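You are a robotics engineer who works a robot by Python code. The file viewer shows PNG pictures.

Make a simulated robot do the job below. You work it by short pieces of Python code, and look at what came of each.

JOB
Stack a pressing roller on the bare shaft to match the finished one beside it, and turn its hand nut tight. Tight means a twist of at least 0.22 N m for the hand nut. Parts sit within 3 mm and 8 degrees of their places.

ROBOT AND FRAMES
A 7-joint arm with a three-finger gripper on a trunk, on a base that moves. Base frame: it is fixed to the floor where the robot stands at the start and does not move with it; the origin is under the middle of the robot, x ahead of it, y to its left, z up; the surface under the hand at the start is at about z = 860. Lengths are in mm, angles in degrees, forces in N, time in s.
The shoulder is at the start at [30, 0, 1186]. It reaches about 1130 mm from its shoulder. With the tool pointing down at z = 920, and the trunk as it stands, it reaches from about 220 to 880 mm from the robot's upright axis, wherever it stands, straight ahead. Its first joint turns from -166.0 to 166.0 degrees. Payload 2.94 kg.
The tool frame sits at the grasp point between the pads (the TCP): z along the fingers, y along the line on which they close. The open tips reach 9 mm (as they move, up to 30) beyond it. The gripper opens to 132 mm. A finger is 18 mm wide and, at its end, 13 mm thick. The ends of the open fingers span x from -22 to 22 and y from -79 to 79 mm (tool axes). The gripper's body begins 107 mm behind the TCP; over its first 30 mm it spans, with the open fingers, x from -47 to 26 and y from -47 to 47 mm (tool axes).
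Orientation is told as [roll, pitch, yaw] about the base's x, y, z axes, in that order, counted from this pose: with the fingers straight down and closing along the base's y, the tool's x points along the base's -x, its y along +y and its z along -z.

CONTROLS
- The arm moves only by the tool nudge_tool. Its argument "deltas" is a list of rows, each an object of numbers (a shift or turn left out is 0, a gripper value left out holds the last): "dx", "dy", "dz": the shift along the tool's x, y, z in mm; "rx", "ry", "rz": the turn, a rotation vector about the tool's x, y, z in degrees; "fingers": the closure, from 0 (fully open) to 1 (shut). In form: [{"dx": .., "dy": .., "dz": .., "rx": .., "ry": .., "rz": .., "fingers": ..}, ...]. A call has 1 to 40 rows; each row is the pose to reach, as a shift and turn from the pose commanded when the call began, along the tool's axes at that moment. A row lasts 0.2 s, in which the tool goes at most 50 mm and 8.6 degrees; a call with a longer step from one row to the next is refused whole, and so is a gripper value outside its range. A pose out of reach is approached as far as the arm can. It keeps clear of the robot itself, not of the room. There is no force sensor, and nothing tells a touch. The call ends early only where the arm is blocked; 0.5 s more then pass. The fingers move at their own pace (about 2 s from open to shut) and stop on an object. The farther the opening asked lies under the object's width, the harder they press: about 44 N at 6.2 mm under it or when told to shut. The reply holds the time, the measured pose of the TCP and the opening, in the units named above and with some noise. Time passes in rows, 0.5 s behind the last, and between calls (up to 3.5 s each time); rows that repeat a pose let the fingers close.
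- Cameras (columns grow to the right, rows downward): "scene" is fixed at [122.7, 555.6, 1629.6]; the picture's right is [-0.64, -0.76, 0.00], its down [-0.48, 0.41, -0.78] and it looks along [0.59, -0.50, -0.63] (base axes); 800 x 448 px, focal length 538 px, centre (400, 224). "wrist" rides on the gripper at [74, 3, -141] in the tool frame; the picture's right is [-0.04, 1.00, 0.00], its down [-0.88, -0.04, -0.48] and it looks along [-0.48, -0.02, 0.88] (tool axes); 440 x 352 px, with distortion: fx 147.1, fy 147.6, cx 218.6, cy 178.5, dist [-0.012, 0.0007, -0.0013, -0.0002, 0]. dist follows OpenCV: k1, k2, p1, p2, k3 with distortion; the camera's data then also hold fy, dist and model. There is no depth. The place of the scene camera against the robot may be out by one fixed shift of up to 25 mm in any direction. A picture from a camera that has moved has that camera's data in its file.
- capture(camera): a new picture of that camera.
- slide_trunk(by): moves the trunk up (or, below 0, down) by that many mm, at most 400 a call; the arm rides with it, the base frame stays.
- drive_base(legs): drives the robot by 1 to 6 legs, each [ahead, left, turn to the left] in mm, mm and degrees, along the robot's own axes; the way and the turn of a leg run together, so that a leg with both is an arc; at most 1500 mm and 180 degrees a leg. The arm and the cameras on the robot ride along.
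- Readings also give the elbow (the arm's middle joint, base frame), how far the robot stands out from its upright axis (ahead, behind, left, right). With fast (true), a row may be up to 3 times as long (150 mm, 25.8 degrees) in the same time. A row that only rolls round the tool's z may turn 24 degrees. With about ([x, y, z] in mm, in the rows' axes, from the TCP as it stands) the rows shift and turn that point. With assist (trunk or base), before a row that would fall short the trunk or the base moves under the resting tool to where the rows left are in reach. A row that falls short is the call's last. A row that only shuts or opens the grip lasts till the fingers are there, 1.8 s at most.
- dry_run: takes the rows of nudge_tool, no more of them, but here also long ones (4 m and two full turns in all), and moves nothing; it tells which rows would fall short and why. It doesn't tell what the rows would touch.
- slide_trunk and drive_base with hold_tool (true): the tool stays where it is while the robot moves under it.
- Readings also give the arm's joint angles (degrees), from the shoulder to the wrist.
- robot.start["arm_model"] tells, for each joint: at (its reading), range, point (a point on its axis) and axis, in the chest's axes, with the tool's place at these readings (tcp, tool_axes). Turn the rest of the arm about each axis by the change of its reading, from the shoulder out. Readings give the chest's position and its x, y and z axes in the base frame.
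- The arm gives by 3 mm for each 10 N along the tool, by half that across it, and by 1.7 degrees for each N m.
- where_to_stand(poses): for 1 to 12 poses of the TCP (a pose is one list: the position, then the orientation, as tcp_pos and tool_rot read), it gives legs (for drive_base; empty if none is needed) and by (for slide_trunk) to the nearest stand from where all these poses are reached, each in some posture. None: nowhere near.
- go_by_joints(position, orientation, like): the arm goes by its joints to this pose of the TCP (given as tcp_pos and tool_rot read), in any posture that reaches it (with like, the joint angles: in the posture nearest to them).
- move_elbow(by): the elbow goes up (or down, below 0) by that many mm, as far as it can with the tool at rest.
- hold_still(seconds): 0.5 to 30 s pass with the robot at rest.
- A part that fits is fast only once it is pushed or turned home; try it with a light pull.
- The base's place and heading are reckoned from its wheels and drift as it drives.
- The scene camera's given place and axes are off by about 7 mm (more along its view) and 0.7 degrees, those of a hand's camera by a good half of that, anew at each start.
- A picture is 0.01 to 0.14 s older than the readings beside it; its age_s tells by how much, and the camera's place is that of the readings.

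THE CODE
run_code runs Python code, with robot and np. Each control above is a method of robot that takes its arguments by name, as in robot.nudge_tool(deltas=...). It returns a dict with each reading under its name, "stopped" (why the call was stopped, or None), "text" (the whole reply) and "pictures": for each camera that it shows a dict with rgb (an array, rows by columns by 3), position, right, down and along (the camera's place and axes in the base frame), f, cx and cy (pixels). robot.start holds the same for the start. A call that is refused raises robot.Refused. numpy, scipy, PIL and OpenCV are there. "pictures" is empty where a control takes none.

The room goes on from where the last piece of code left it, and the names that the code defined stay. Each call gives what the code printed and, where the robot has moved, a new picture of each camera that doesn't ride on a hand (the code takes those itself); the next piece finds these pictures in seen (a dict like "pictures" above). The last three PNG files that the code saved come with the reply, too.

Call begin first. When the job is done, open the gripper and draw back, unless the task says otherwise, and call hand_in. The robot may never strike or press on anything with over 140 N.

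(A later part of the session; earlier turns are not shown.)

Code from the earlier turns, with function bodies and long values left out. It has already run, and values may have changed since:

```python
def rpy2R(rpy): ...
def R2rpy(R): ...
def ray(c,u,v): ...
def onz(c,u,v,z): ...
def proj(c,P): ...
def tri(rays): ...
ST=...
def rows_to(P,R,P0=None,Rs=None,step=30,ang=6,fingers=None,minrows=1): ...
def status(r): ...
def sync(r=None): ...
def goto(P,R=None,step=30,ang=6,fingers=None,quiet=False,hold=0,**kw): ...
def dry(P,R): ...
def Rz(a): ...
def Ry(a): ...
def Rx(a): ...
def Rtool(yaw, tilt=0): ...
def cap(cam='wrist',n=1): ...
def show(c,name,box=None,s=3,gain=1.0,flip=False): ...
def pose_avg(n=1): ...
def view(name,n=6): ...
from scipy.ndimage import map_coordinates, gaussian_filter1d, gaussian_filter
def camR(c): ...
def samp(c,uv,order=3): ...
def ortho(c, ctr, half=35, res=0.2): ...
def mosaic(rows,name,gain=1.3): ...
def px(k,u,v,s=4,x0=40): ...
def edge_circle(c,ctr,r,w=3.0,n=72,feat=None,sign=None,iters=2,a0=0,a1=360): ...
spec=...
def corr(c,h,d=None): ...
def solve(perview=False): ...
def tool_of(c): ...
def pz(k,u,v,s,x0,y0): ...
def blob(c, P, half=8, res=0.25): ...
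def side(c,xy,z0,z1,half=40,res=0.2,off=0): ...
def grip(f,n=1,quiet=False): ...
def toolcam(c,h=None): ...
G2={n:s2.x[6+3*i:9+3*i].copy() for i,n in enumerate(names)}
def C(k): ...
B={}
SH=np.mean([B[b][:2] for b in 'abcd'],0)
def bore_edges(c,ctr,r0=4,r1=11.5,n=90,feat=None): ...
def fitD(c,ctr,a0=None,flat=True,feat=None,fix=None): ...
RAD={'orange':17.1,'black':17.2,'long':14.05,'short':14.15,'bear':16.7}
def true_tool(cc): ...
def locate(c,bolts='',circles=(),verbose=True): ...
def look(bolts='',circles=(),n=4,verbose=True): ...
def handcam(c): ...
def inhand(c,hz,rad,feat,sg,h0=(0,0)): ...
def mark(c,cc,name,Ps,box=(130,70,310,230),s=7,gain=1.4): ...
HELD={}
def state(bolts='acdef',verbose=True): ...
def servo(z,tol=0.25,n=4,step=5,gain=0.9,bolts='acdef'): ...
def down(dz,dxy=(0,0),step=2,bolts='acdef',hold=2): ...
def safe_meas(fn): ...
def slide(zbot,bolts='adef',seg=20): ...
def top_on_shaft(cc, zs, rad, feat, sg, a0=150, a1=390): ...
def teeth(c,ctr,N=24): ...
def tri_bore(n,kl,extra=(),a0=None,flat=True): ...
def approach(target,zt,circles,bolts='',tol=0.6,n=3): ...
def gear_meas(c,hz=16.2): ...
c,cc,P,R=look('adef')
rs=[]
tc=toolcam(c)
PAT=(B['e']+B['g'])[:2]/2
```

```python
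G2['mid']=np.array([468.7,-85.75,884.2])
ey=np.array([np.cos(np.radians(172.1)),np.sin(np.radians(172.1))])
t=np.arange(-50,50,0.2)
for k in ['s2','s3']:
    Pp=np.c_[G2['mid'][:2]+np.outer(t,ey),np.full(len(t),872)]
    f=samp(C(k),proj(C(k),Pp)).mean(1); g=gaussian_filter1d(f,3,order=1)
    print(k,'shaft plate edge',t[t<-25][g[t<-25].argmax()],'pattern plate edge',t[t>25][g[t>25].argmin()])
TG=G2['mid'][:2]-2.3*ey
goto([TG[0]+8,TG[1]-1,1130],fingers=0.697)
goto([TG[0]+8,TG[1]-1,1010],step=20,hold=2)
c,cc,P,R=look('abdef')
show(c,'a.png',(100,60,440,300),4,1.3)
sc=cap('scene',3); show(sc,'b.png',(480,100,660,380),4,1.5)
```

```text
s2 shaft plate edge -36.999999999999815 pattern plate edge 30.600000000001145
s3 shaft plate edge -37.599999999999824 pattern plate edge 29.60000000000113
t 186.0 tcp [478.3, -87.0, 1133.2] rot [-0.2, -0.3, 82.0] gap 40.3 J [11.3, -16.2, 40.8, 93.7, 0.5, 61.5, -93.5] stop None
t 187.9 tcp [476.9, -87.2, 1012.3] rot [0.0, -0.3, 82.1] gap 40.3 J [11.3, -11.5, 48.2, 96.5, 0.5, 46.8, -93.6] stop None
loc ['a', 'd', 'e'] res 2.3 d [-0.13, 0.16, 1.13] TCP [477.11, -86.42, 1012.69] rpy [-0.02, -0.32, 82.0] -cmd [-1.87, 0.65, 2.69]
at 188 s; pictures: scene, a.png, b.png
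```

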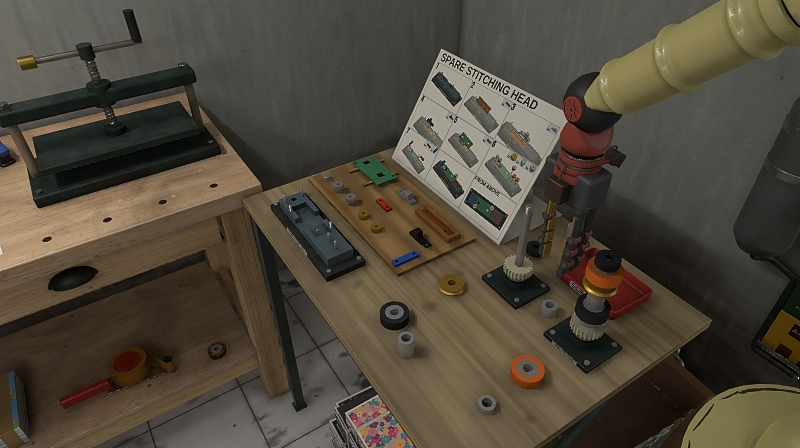

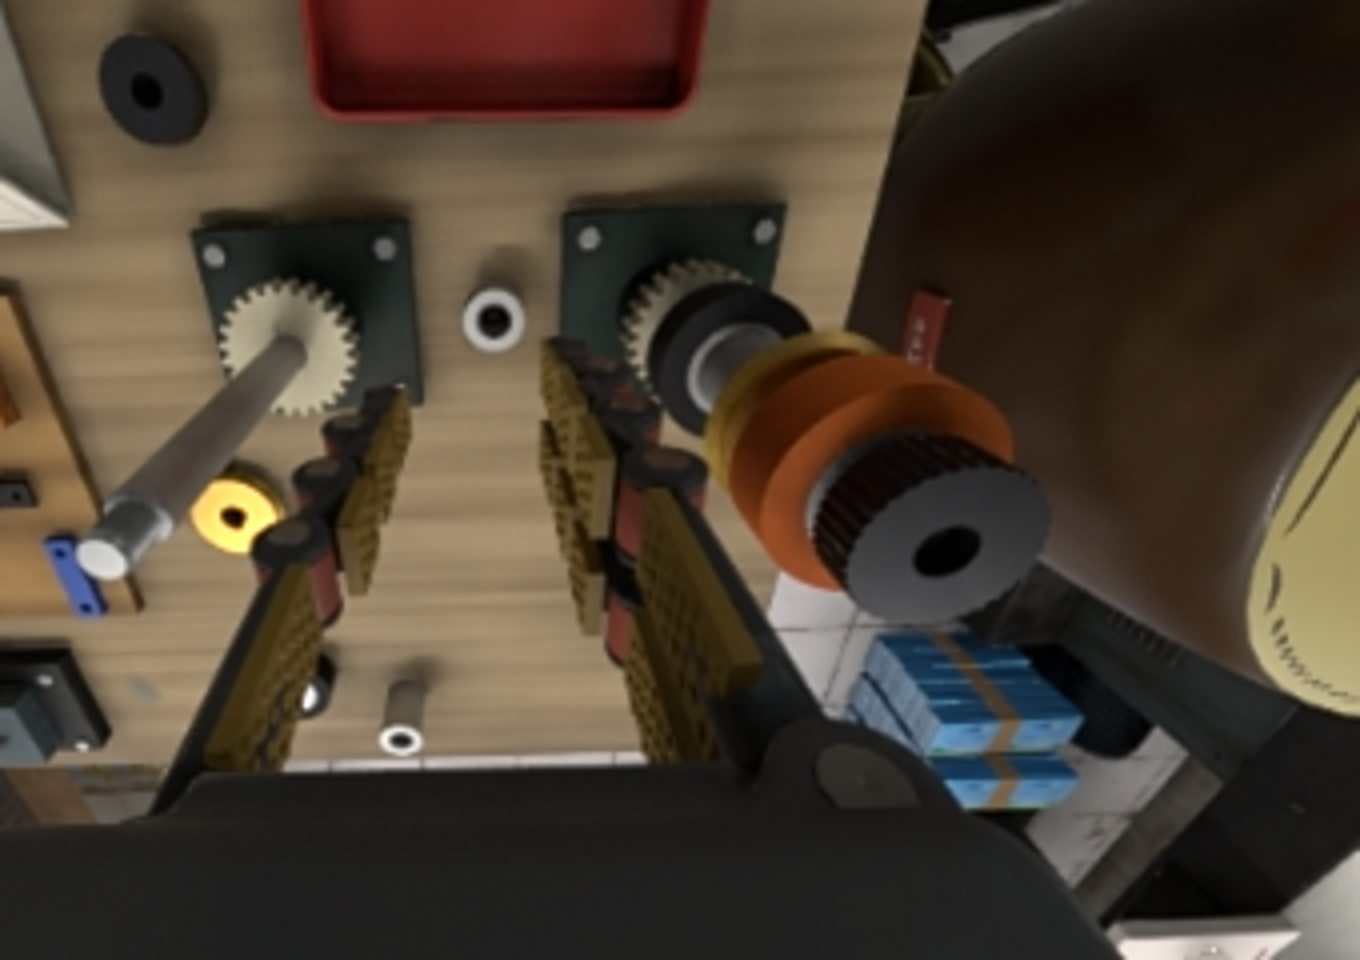

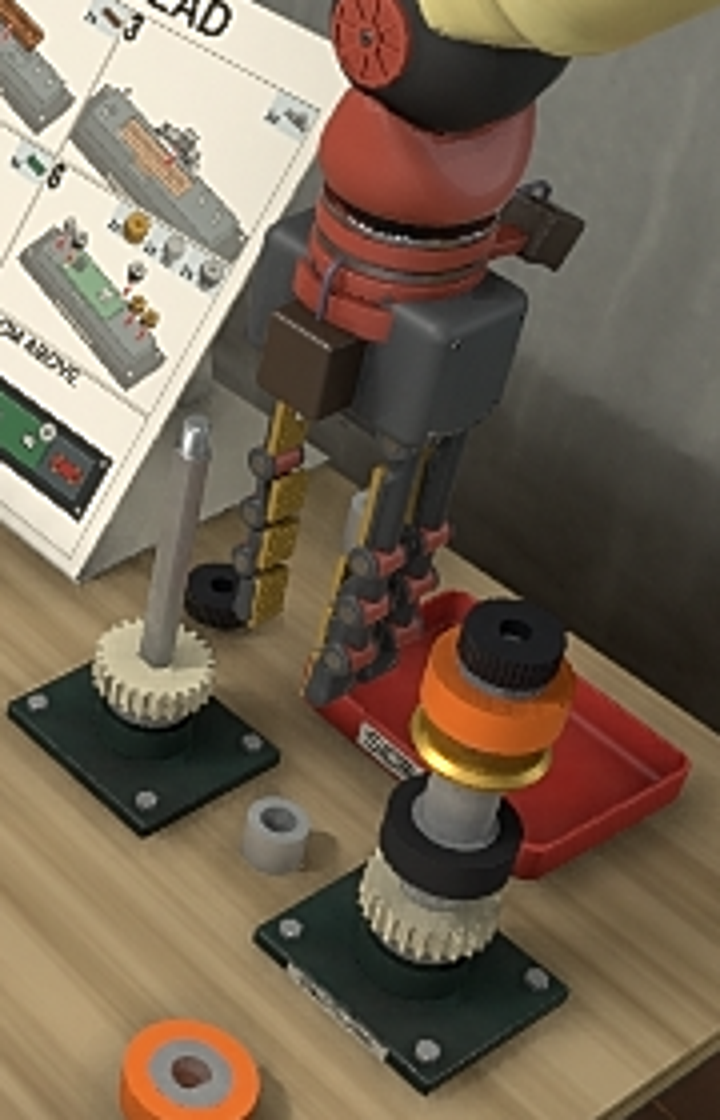

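```python
B['h']=blob(cc,[343.5,-101.5,875.8],7); print(B['h'])
goto([TG[0]+6,TG[1]-1,950],step=15,hold=2)
c,cc,P,R=look('ade',['mid'])
goto([TG[0]+3,TG[1]-1,920],step=10,hold=2)
c,cc,P,R=look('ade',['mid'])
show(c,'a.png',(100,60,440,300),4,1.3)
sc=cap('scene',3); show(sc,'b.png',(480,160,660,380),5,1.5)
```

```text
[ 343.2 -101.9  875.8]
t 189.5 tcp [474.8, -85.0, 951.9] rot [0.0, -0.3, 82.1] gap 40.3 J [11.2, -7.9, 51.9, 96.4, 0.6, 39.4, -93.6] stop None
loc ['mid', 'a', 'd', 'e'] res 1.5 d [1.28, 0.34, -0.14] TCP [475.28, -85.36, 951.96] rpy [0.01, -0.35, 81.99] -cmd [-1.7, 1.7, 1.96]
t 190.8 tcp [473.9, -87.3, 922.0] rot [0.1, -0.3, 82.1] gap 40.3 J [11.4, -5.8, 53.8, 95.9, 0.7, 36.0, -94.0] stop None
loc ['mid', 'a', 'd', 'e'] res 1.2 d [0.14, 0.75, 0.53] TCP [473.9, -87.03, 922.1] rpy [-0.0, -0.32, 81.96] -cmd [-0.08, 0.03, 2.1]
at 191 s; pictures: scene, a.png, b.png
```

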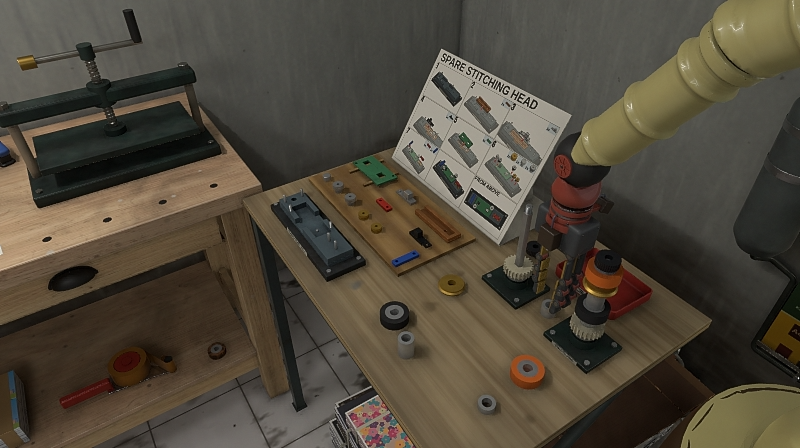

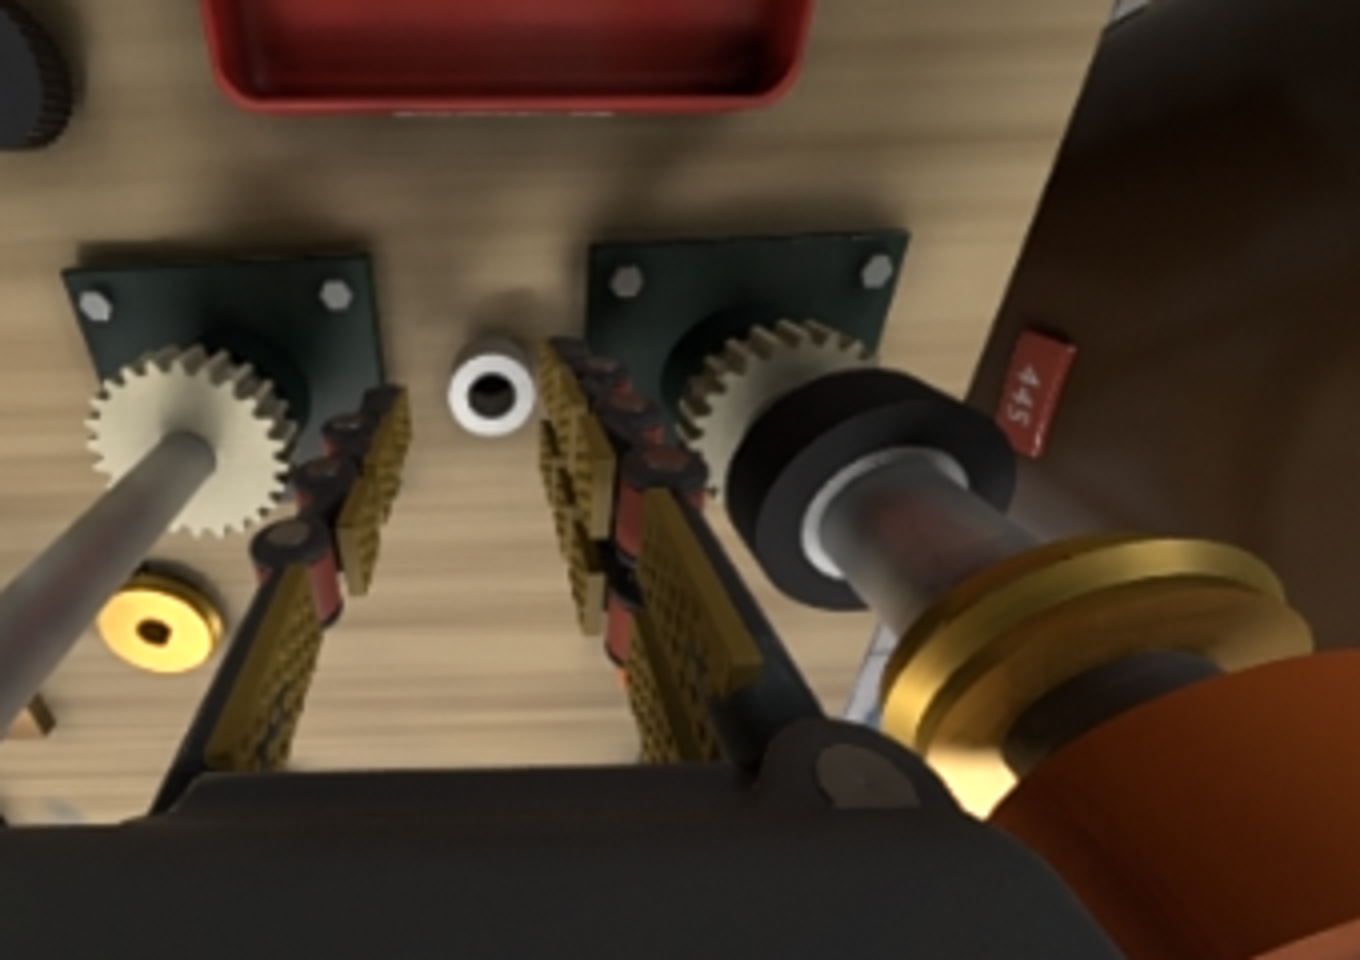

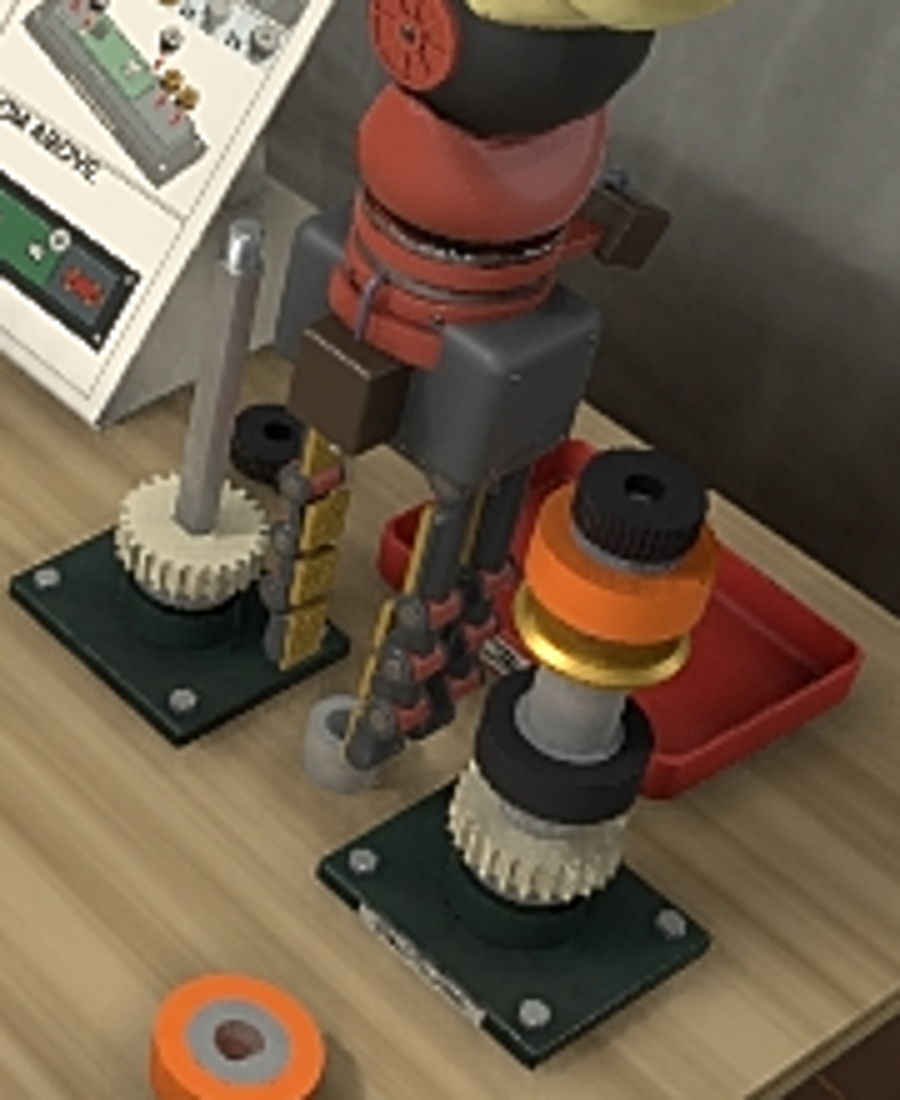

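```python
TG=G2['mid'][:2]-1.5*ey
goto([TG[0],TG[1],914],step=10,hold=2,quiet=True)
c,cc,P,R=approach(TG,902.3,['mid'],'ade',tol=0.9,n=2)
grip(0.77,2); grip(0.85,3)
c,cc,P,R=look('ade')
hz=P[2]-G2['mid'][2]; print(hz)
print(inhand(c,hz,14,[-1,0,1.2],-1),fitD(handcam(c),[0,0,-hz],None,False))
goto(ST['P']+[4,-0.5,30],step=10,hold=1)
c2=cap('wrist',4)
print(inhand(c2,hz,14,[-1,0,1.2],-1),fitD(handcam(c2),[0,0,-hz],None,False))
show(c2,'a.png',(140,100,300,220),7,1.3)
```

```text
loc ['mid', 'a', 'd', 'e'] res 3.3 d [-0.62, -0.94, -0.22] TCP [470.83, -84.68, 902.61] rpy [0.03, -0.38, 81.93] -cmd [0.49, 1.6, 1.94]
loc ['mid', 'a', 'd', 'e'] res 7.0 d [-0.12, 0.18, 0.06] TCP [470.34, -85.79, 901.99] rpy [-0.02, -0.38, 81.91] -cmd [0.45, 1.38, 1.54]
t 194.4 tcp [470.8, -85.9, 902.3] rot [0.1, -0.3, 82.1] gap 30.3 J [11.4, -4.5, 55.0, 95.8, 0.7, 33.6, -93.9] stop None
t 195.8 tcp [469.7, -84.7, 902.7] rot [0.2, -0.3, 82.0] gap 26.7 J [11.4, -4.6, 55.0, 95.9, 0.6, 33.6, -93.8] stop None
loc ['a', 'd', 'e'] res 1.2 d [-0.23, -0.07, -0.38] TCP [469.45, -85.82, 902.32] rpy [0.15, -0.2, 81.84] -cmd [-0.44, 1.35, 1.86]
18.115071233014987
(array([-0.5,  0.5, 18.1]), np.float64(14.174261895383552), np.float64(1.0), np.float64(0.18668212644522467)) (array([0.5, 0.4, 8. , 6. , 0. ]), np.float64(0.1123991845932069))
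t 197.0 tcp [473.7, -87.6, 933.2] rot [0.2, -0.3, 82.0] gap 26.7 J [11.4, -6.4, 52.8, 96.3, 0.5, 37.2, -93.8] stop None
(array([-0.5,  0.5, 18.1]), np.float64(14.128992711095313), np.float64(1.0), np.float64(0.18031716384305627)) (array([0.4, 0.4, 8.1, 6.1, 0. ]), np.float64(0.10318051933193494))
at 197 s; pictures: scene, a.png
```

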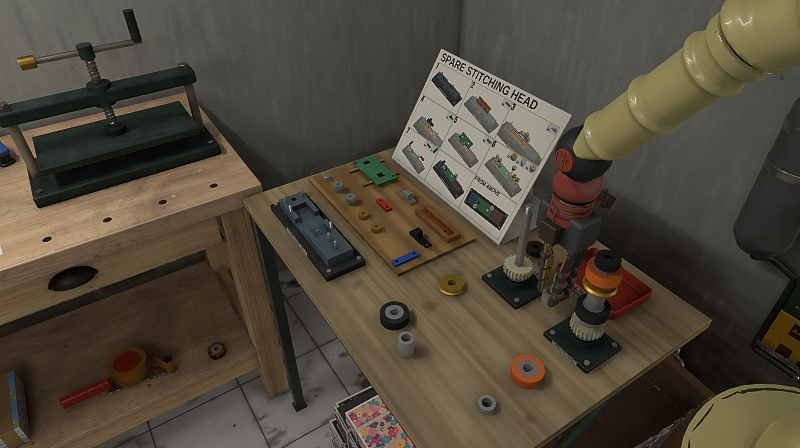

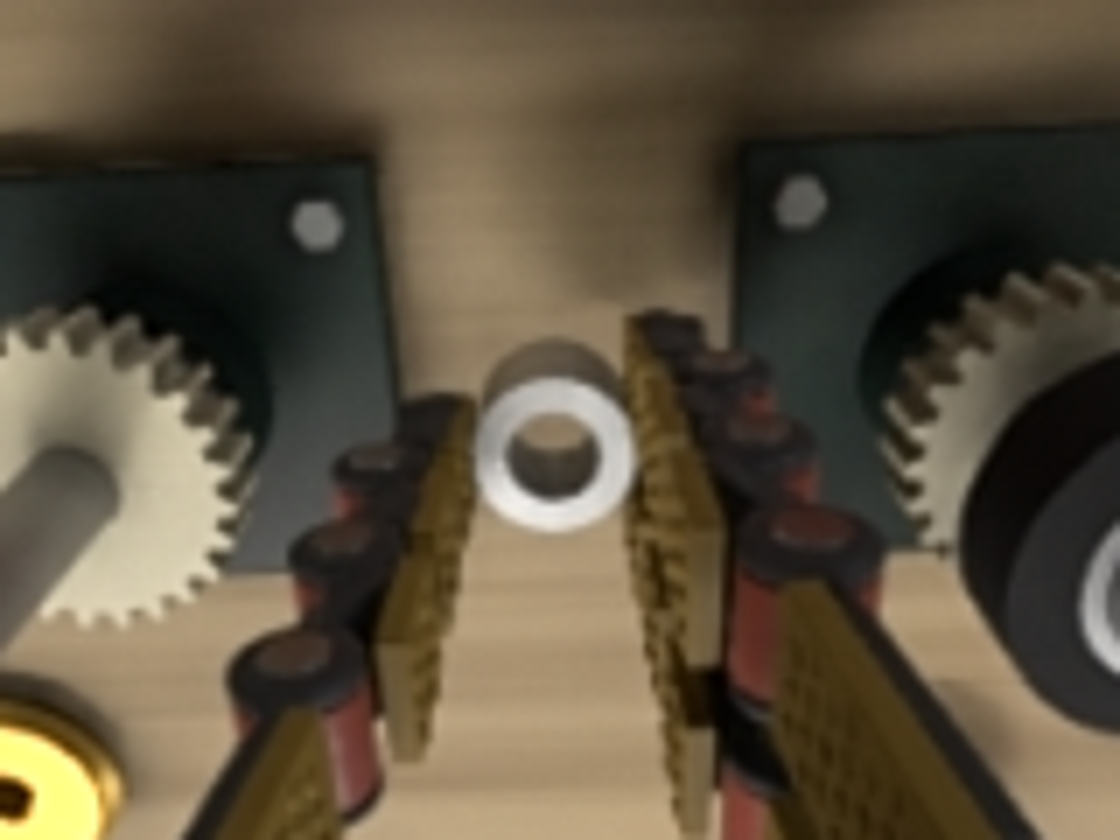

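```python
def mk_meas(hz,rad,feat,sg):
    def m(c):
        h,r,inl,rms=inhand(c,hz,rad,feat,sg,HELD['h'][:2])
        if inl<0.55 or abs(r-rad)>0.8: raise Exception('fit')
        return h
    return safe_meas(m)
HELD.update(t=22,h=np.array([-0.45,0.45,18.1]),meas=mk_meas(18.1,14.1,[-1,0,1.2],-1))
goto([476,-87,1135],step=20)
goto([556.2,-97.2,1135])
goto([556.2,-97.2,1106],step=15,hold=3)
state('adefh')
servo(1063,tol=0.6,gain=0.7,bolts='adef')
servo(1048,tol=0.4,gain=0.6,bolts='adef')
def pass_shoulder():
    for i in range(4):
        z0=HELD['bot'][2]
        down(3,(SH-HELD['bot'][:2])*0.4,bolts='adef')
        if HELD['P'][2]-ST['P'][2]>4.5: print('held up'); return False
    return HELD['bot'][2]<1038.5
print(pass_shoulder())
mark(HELD['c'],HELD['cc'],'a.png',[B[b] for b in B]+[[*SH,1059.5]])
```

```text
t 199.7 tcp [476.2, -86.8, 1137.5] rot [0.2, -0.3, 82.0] gap 26.7 J [11.4, -15.3, 38.3, 95.0, 0.3, 62.0, -93.5] stop None
t 201.4 tcp [558.1, -99.8, 1137.3] rot [0.2, -0.3, 82.0] gap 26.7 J [10.9, -3.3, 35.7, 83.3, 0.4, 64.2, -93.0] stop None
t 203.3 tcp [555.6, -98.1, 1107.8] rot [0.2, -0.3, 82.0] gap 26.7 J [10.9, -2.9, 37.4, 84.7, 0.4, 60.8, -93.0] stop None
bottom err [-0.43, -0.93] z 1068.5 h [-0.46, 0.5, 18.1] rpy [0.08, -0.27, 82.03] TCP-cmd [-1.0, -0.8, 2.6] gap 26.7
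bottom err [-0.57, 0.69] z 1063.3 h [-0.45, 0.5, 18.1] rpy [0.05, -0.3, 81.92] TCP-cmd [-1.4, 0.1, 2.9] gap 26.7
bottom err [0.39, 0.09] z 1062.1 h [-0.43, 0.5, 18.1] rpy [0.14, -0.26, 81.92] TCP-cmd [-0.8, 0.1, 1.7] gap 26.7
bottom err [0.26, 0.33] z 1047.9 h [-0.45, 0.47, 18.1] rpy [0.16, -0.33, 81.93] TCP-cmd [-0.7, 0.3, 1.6] gap 26.7
bottom err [-0.85, 0.01] z 1047.4 h [-0.44, 0.51, 18.1] rpy [0.16, -0.23, 81.95] TCP-cmd [-1.6, 0.2, 1.2] gap 26.7
bottom err [0.64, 0.14] z 1046.7 h [-0.45, 0.49, 18.1] rpy [0.13, -0.28, 81.91] TCP-cmd [-0.7, 0.3, 0.5] gap 26.7
bottom err [-0.56, -0.03] z 1048.4 h [-0.43, 0.49, 18.1] rpy [0.07, -0.18, 81.95] TCP-cmd [-1.5, 0.3, 2.1] gap 26.7
bottom err [-0.27, -0.12] z 1044.9 h [-0.45, 0.5, 18.1] rpy [0.18, -0.3, 81.95] TCP-cmd [-1.4, 0.1, 1.7] gap 26.7
bottom err [0.18, 0.06] z 1042.1 h [-0.45, 0.53, 18.1] rpy [0.12, -0.27, 81.94] TCP-cmd [-1.1, 0.3, 1.8] gap 26.7
bottom err [-0.39, 0.47] z 1039.1 h [-0.45, 0.51, 18.1] rpy [0.09, -0.22, 81.98] TCP-cmd [-1.6, 0.8, 1.9] gap 26.7
bottom err [-0.03, 0.19] z 1036.5 h [-0.47, 0.49, 18.1] rpy [0.18, -0.29, 81.97] TCP-cmd [-1.4, 0.6, 2.2] gap 26.7
True
at 212 s; pictures: scene, a.png
```

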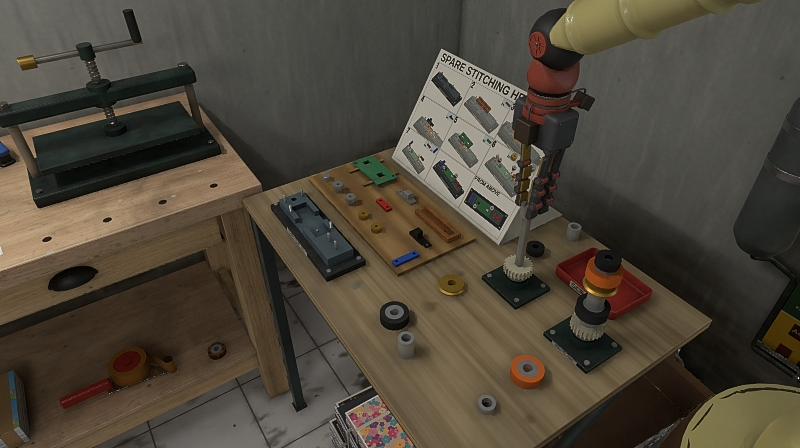

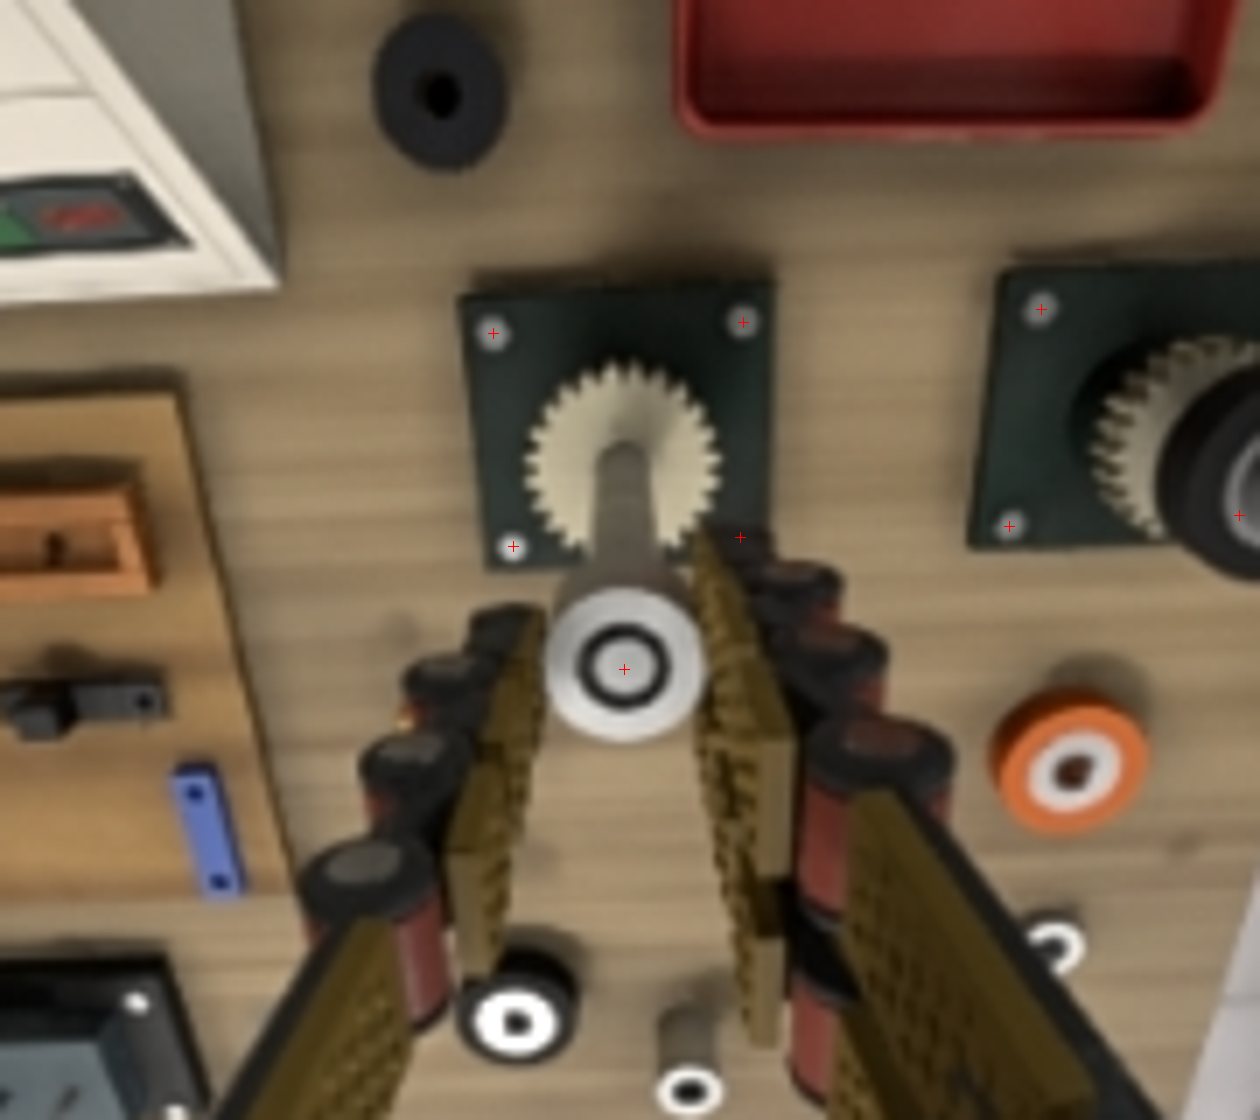

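```python
ok=slide(919); print(ok,HELD['P'])
if ok:
    grip(0.62,3)
    c,cc,P,R=look('adef')
    top_on_shaft(cc,[937,939,941],14.1,None,-1)
    show(c,'a.png',(140,80,300,220),5,1.3)
    goto([*ST['P'][:2],1130],step=25)
    goto([645,138,1130],Rtool(-11),fingers=0.44)
    goto([645,137,925],hold=3)
    c,cc,P,R=look('',['long','black'])
    print(fitD(cc,G2['black'],-11))
    show(c,'b.png',(100,60,340,260),4,1.3)
```

```text
bottom err [0.28, 0.49] z 1016.4 h [-0.58, 0.5, 18.1] rpy [0.27, -0.29, 82.0] TCP-cmd [-1.0, 0.9, 2.1] gap 26.7
bottom err [0.02, 0.39] z 994.6 h [-0.75, 0.5, 18.1] rpy [0.22, -0.3, 81.97] TCP-cmd [-1.2, 0.8, 0.3] gap 26.7
bottom err [0.04, 0.5] z 975.1 h [-0.58, 0.53, 18.1] rpy [0.28, -0.18, 81.99] TCP-cmd [-1.1, 1.4, 0.9] gap 26.7
bottom err [0.21, 0.12] z 956.6 h [-0.56, 0.54, 18.1] rpy [0.29, -0.21, 81.89] TCP-cmd [-0.9, 1.3, 2.3] gap 26.7
bottom err [0.2, 0.3] z 936.4 h [-0.64, 0.54, 18.1] rpy [0.27, -0.27, 82.02] TCP-cmd [-0.8, 1.4, 2.1] gap 26.7
  (no in-hand fit)
bottom err [0.05, -0.06] z 919.2 h [-0.64, 0.54, 18.1] rpy [0.18, -0.23, 81.93] TCP-cmd [-0.9, 1.2, 2.3] gap 26.7
True [555.8 -97.3 959.3]
t 222.1 tcp [556.0, -98.2, 959.0] rot [0.2, -0.2, 82.0] gap 50.2 J [10.8, 4.2, 45.3, 86.3, 0.4, 44.2, -93.0] stop None
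loc ['a', 'd', 'e', 'f'] res 3.5 d [0.86, 0.99, -0.4] TCP [555.96, -97.69, 959.11] rpy [0.22, -0.21, 81.94] -cmd [-0.74, 0.82, 2.14]
937 [-0.02, 0.61] 14.21 0.83
939 [-0.16, -0.25] 14.03 0.83
941 [-0.31, -1.1] 13.87 0.83
t 224.0 tcp [554.2, -98.9, 1133.3] rot [0.2, -0.2, 82.0] gap 50.2 J [10.9, -3.0, 34.9, 84.7, 0.3, 63.3, -93.0] stop None
t 228.4 tcp [644.6, 138.0, 1131.0] rot [0.0, 0.1, -11.0] gap 73.6 J [-12.5, 11.8, 29.6, 70.6, 0.1, 67.9, 23.5] stop None
t 231.2 tcp [644.1, 138.2, 927.2] rot [0.0, 0.1, -11.0] gap 73.6 J [-12.5, 20.3, 39.0, 73.3, 0.1, 47.1, 23.4] stop None
loc ['long', 'black'] res 1.5 d [-0.52, -0.32, -0.74] TCP [644.2, 137.63, 926.91] rpy [-0.09, 0.16, -11.02] -cmd [-0.8, 0.63, 1.91]
(array([645.2, 137.6,   8.1,   6. , -10.8]), np.float64(0.08566153115156393))
at 231 s; pictures: scene, a.png, b.png
```

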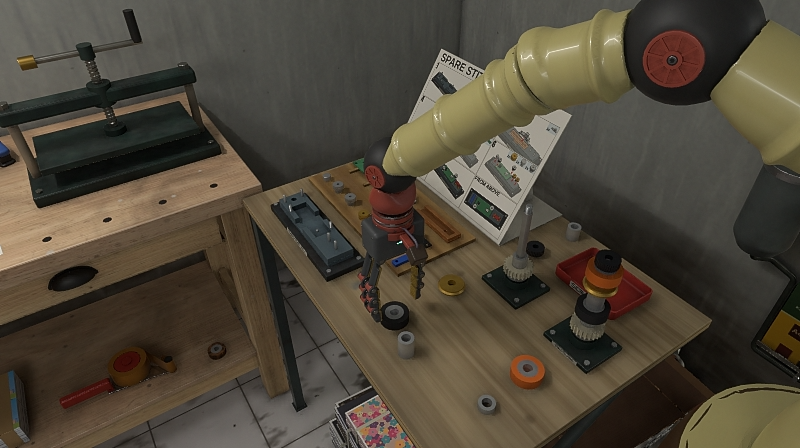

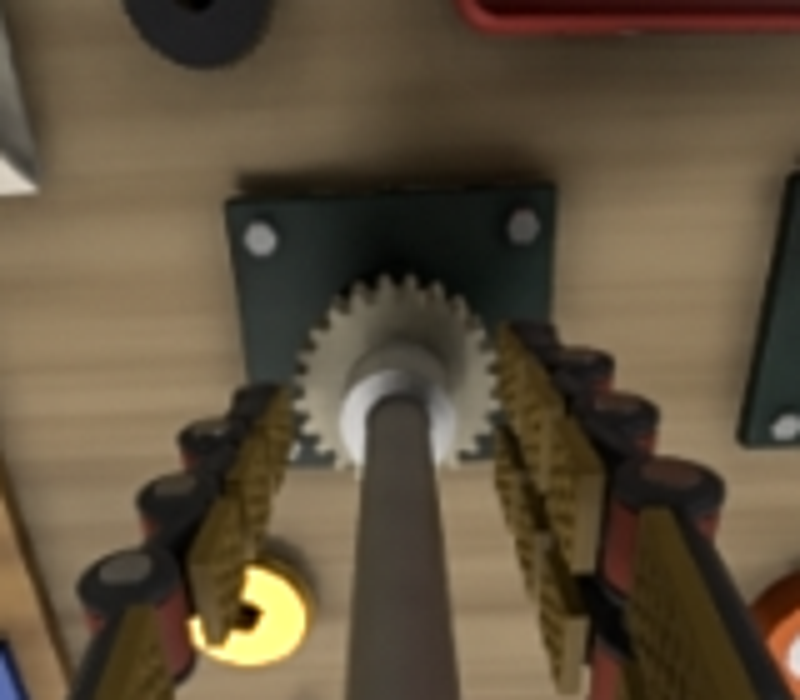

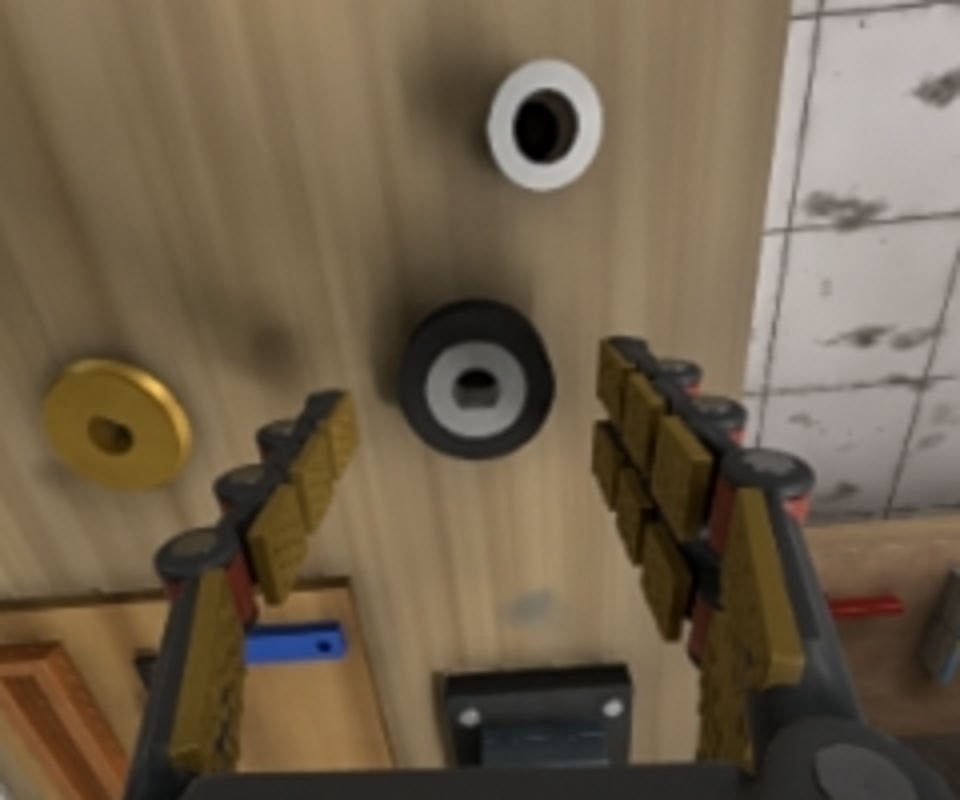

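```python
c,cc,P,R=approach(G2['black'],894,['long','black'],tol=0.8,n=2)
print(fitD(cc,G2['black'],-11))
grip(0.57,2); grip(0.67,3)
c,cc,P,R=look('',['long'])
hz=P[2]-G2['black'][2]; print(hz)
print(inhand(c,hz,17.2,None,-1),fitD(handcam(c),[0,0,-hz],0))
goto(ST['P']+[0,0,40],step=15,hold=1)
c2=cap('wrist',4)
print(inhand(c2,hz,17.2,None,-1),fitD(handcam(c2),[0,0,-hz],0))
show(c2,'a.png',(140,100,300,220),7,1.3)
```

```text
loc ['long', 'black'] res 1.4 d [-0.89, -0.77, -1.02] TCP [645.32, 137.22, 895.3] rpy [-0.05, 0.17, -11.0] -cmd [-0.59, 0.1, 3.24]
loc ['long', 'black'] res 0.7 d [0.11, -0.62, -0.9] TCP [645.59, 137.85, 893.94] rpy [0.0, 0.16, -10.94] -cmd [-0.17, 0.35, 2.79]
(array([645.2, 137.7,   8. ,   6.5, -12.2]), np.float64(0.08519040853188853))
t 234.2 tcp [644.8, 138.9, 893.6] rot [0.2, 0.0, -11.0] gap 56.4 J [-12.5, 22.8, 40.1, 72.6, 0.3, 44.2, 23.3] stop None
t 235.8 tcp [644.6, 138.2, 893.9] rot [0.1, 0.0, -11.0] gap 52.8 J [-12.5, 22.8, 40.0, 72.6, 0.3, 44.3, 23.3] stop None
loc ['long'] res 0.0 d [0.11, -0.25, -0.03] TCP [645.06, 137.68, 893.78] rpy [0.05, 0.1, -10.97] -cmd [-0.7, 0.18, 2.63]
11.772041044565526
(array([ 0.1,  0.5, 11.8]), np.float64(17.185070775868322), np.float64(1.0), np.float64(0.08482539199249915)) (array([ 0.1,  0.4,  8.1,  6.1, -1.2]), np.float64(0.07946816035056806))
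t 237.0 tcp [645.4, 137.4, 934.2] rot [0.1, 0.0, -11.0] gap 52.8 J [-12.5, 20.2, 38.3, 73.3, 0.2, 47.9, 23.3] stop None
(array([ 0.1,  0.5, 11.8]), np.float64(17.177591408670594), np.float64(1.0), np.float64(0.09330674318291092)) (array([ 5.8,  0.9,  8.8,  8. , -0.7]), np.float64(0.9373309687699523))
at 237 s; pictures: scene, a.png
```

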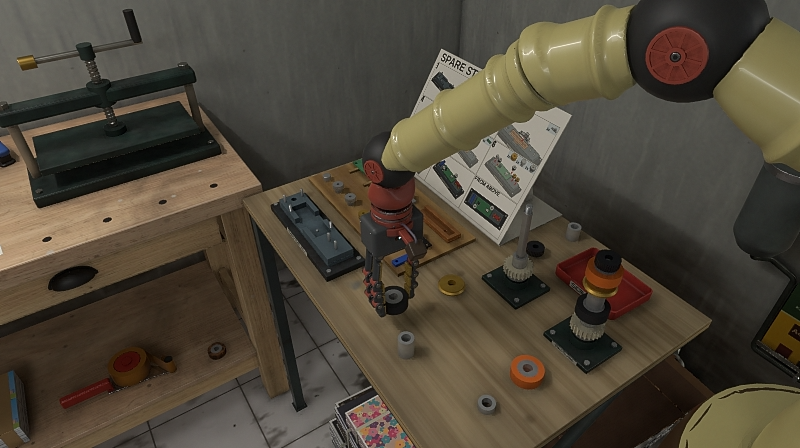

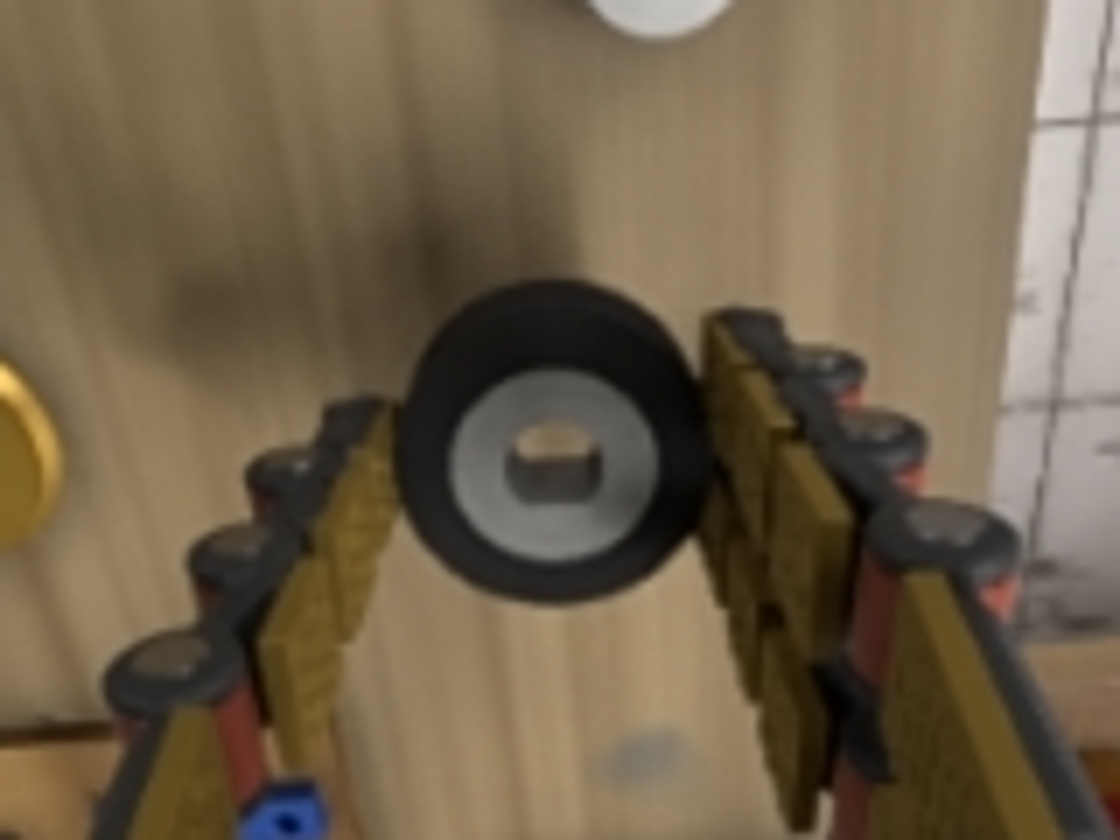

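```python
HELD.update(t=20,h=np.array([0.1,0.5,11.8]),meas=mk_meas(11.8,17.2,None,-1))
goto([645,138,1135],step=25)
goto([556.4,-96.8,1135],Rtool(82.6))
goto([556.4,-96.8,1099],step=15,hold=3)
state('adef')
servo(1063,tol=0.7,gain=0.6,bolts='adef')
servo(1048,tol=0.5,gain=0.5,bolts='adef')
print(pass_shoulder())
mark(HELD['c'],HELD['cc'],'a.png',[B[b] for b in B]+[[*SH,1059.5]],s=5)
```

```text
t 239.3 tcp [644.8, 137.3, 1136.0] rot [0.1, 0.0, -11.0] gap 52.8 J [-12.4, 12.3, 28.1, 71.2, 0.2, 68.2, 23.4] stop None
t 242.9 tcp [555.4, -97.8, 1136.2] rot [0.0, -0.3, 82.7] gap 52.8 J [10.8, -1.7, 32.1, 86.4, 0.3, 63.1, -93.6] stop None
t 244.2 tcp [556.3, -97.1, 1101.2] rot [0.0, -0.2, 82.6] gap 52.8 J [10.7, -0.8, 34.1, 87.6, 0.3, 58.9, -93.5] stop None
bottom err [-0.12, -0.16] z 1068.8 h [0.04, 0.45, 11.8] rpy [-0.07, -0.18, 82.61] TCP-cmd [-0.9, 0.2, 1.6] gap 52.8
bottom err [-0.42, 0.26] z 1063.8 h [0.03, 0.46, 11.8] rpy [-0.03, -0.15, 82.58] TCP-cmd [-1.3, 0.5, 2.4] gap 52.8
bottom err [0.29, -0.24] z 1047.3 h [0.04, 0.45, 11.8] rpy [0.05, -0.18, 82.57] TCP-cmd [-0.7, 0.1, 1.6] gap 52.8
bottom err [0.2, -0.14] z 1044.6 h [0.03, 0.46, 11.8] rpy [0.1, -0.2, 82.56] TCP-cmd [-0.7, 0.1, 2.0] gap 52.8
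bottom err [-0.27, -0.32] z 1041.2 h [0.03, 0.45, 11.8] rpy [-0.06, -0.17, 82.53] TCP-cmd [-1.1, -0.1, 1.5] gap 52.8
bottom err [-0.11, 0.26] z 1038.1 h [0.03, 0.46, 11.8] rpy [0.03, -0.17, 82.63] TCP-cmd [-1.0, 0.3, 1.5] gap 52.8
bottom err [-0.28, 0.33] z 1035.2 h [0.04, 0.45, 11.8] rpy [0.02, -0.18, 82.57] TCP-cmd [-1.3, 0.5, 1.6] gap 52.8
True
at 251 s; pictures: scene, a.png
```

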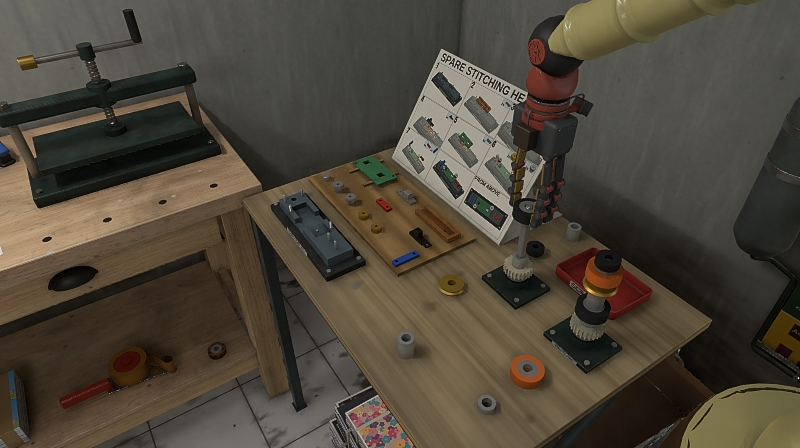

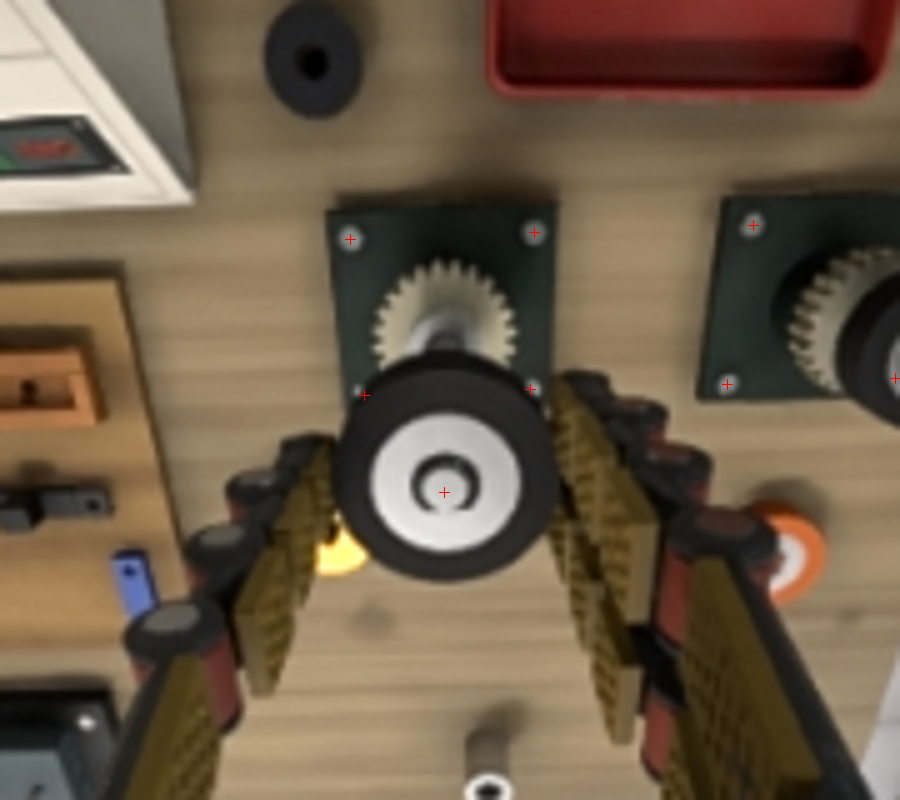

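```python
ok=slide(940.5); print(ok,HELD['P'])
if ok:
    grip(0.45,3)
    c,cc,P,R=look('adef')
    top_on_shaft(cc,[957,959,961],17.2,None,-1)
    show(c,'a.png',(140,80,300,220),5,1.3)
    goto([*ST['P'][:2],1130],step=25)
    goto([574.4,171,1130],Rtool(82.1),fingers=0.6)
    goto([574.4,171,945],hold=3)
    c,cc,P,R=approach(G2['long'],908,['long'],tol=0.9,n=2)
    grip(0.77,2); grip(0.85,3)
    c,cc,P2,R=look('',[])
    hz=(P[2]+P2[2])/2-G2['long'][2]; print(hz)
    print(inhand(c,hz,14,None,-1),fitD(handcam(c),[0,0,-hz],None,False))
    goto(ST['P']+[0,0,40],step=15,hold=1)
    c2=cap('wrist',4)
    print(inhand(c2,hz,14,[-1,0,1.2],-1),fitD(handcam(c2),[0,0,-hz],None,False))
    show(c2,'b.png',(140,100,300,220),5,1.3)
```

```text
bottom err [0.06, -0.27] z 1015.4 h [0.0, 0.46, 11.8] rpy [0.09, -0.27, 82.59] TCP-cmd [-1.0, -0.0, 1.7] gap 52.8
bottom err [-0.21, 0.42] z 995.1 h [-0.0, 0.47, 11.8] rpy [0.04, -0.01, 82.59] TCP-cmd [-1.3, 0.7, 1.5] gap 52.8
bottom err [-0.02, 0.49] z 975.1 h [0.0, 0.45, 11.8] rpy [0.06, 0.1, 82.63] TCP-cmd [-1.2, 1.0, 1.5] gap 52.8
bottom err [0.27, -0.46] z 955.8 h [0.02, 0.47, 11.8] rpy [0.08, -0.3, 82.62] TCP-cmd [-0.9, 0.1, 2.2] gap 52.8
bottom err [0.2, -0.34] z 940.2 h [0.01, 0.47, 11.8] rpy [0.09, -0.23, 82.62] TCP-cmd [-0.8, 0.0, 1.8] gap 52.8
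True [555.9 -96.9 972. ]
t 259.2 tcp [556.2, -96.4, 971.2] rot [0.1, -0.2, 82.6] gap 73.0 J [10.6, 5.3, 41.0, 89.0, 0.3, 44.6, -93.5] stop None
loc ['a', 'd', 'e', 'f'] res 3.1 d [0.46, 0.82, 0.99] TCP [556.52, -96.63, 971.59] rpy [0.14, -0.05, 82.63] -cmd [-0.21, 0.29, 1.45]
957 [0.5, 1.47] 17.58 1.0
959 [0.35, 0.57] 17.36 1.0
961 [0.21, -0.33] 17.13 1.0
t 261.1 tcp [556.0, -97.8, 1133.3] rot [0.0, -0.2, 82.6] gap 73.0 J [10.7, -1.1, 31.6, 86.8, 0.2, 62.6, -93.4] stop None
t 263.4 tcp [573.4, 172.0, 1131.8] rot [-0.1, -0.1, 82.1] gap 52.8 J [-17.5, 4.0, 29.8, 82.2, 0.0, 63.7, -64.6] stop None
t 266.2 tcp [573.4, 172.1, 946.3] rot [-0.1, -0.2, 82.1] gap 52.8 J [-17.4, 12.1, 39.2, 84.7, 0.1, 43.5, -64.8] stop None
loc ['long'] res 0.1 d [0.08, -0.67, -0.26] TCP [573.87, 172.43, 909.27] rpy [-0.1, -0.06, 82.22] -cmd [-0.56, 1.18, 1.32]
loc ['long'] res 0.2 d [-0.01, -0.75, -0.29] TCP [573.93, 172.39, 909.26] rpy [-0.12, -0.08, 82.22] -cmd [-0.88, 1.45, 2.2]
t 269.4 tcp [573.3, 170.7, 909.0] rot [0.0, -0.1, 82.1] gap 30.7 J [-17.5, 14.8, 40.8, 84.0, 0.1, 40.1, -64.7] stop None
t 271.0 tcp [573.4, 170.3, 909.3] rot [0.0, -0.1, 82.1] gap 26.8 J [-17.4, 14.8, 40.7, 84.0, 0.1, 40.1, -64.8] stop None
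loc [] res None d [0.0, 0.0, 0.0] TCP [574.64, 170.74, 909.75] rpy [-0.06, -0.0, 82.08] -cmd [-0.16, -0.2, 2.69]
7.495157184726622
(array([-0.1,  0.3,  7.5]), np.float64(14.080484846821369), np.float64(1.0), np.float64(0.13599556522561218)) (array([0. , 0.3, 8. , 6. , 0. ]), np.float64(0.06698581623134128))
t 272.2 tcp [574.9, 172.0, 949.7] rot [0.0, -0.2, 82.1] gap 26.8 J [-17.4, 12.2, 38.8, 84.6, 0.1, 44.1, -64.8] stop None
(array([-0.1,  0.3,  7.5]), np.float64(14.123324069045092), np.float64(1.0), np.float64(0.14276002696293535)) (array([0.1, 0.3, 8. , 6. , 0. ]), np.float64(0.0685355159912644))
at 272 s; pictures: scene, a.png, b.png
```

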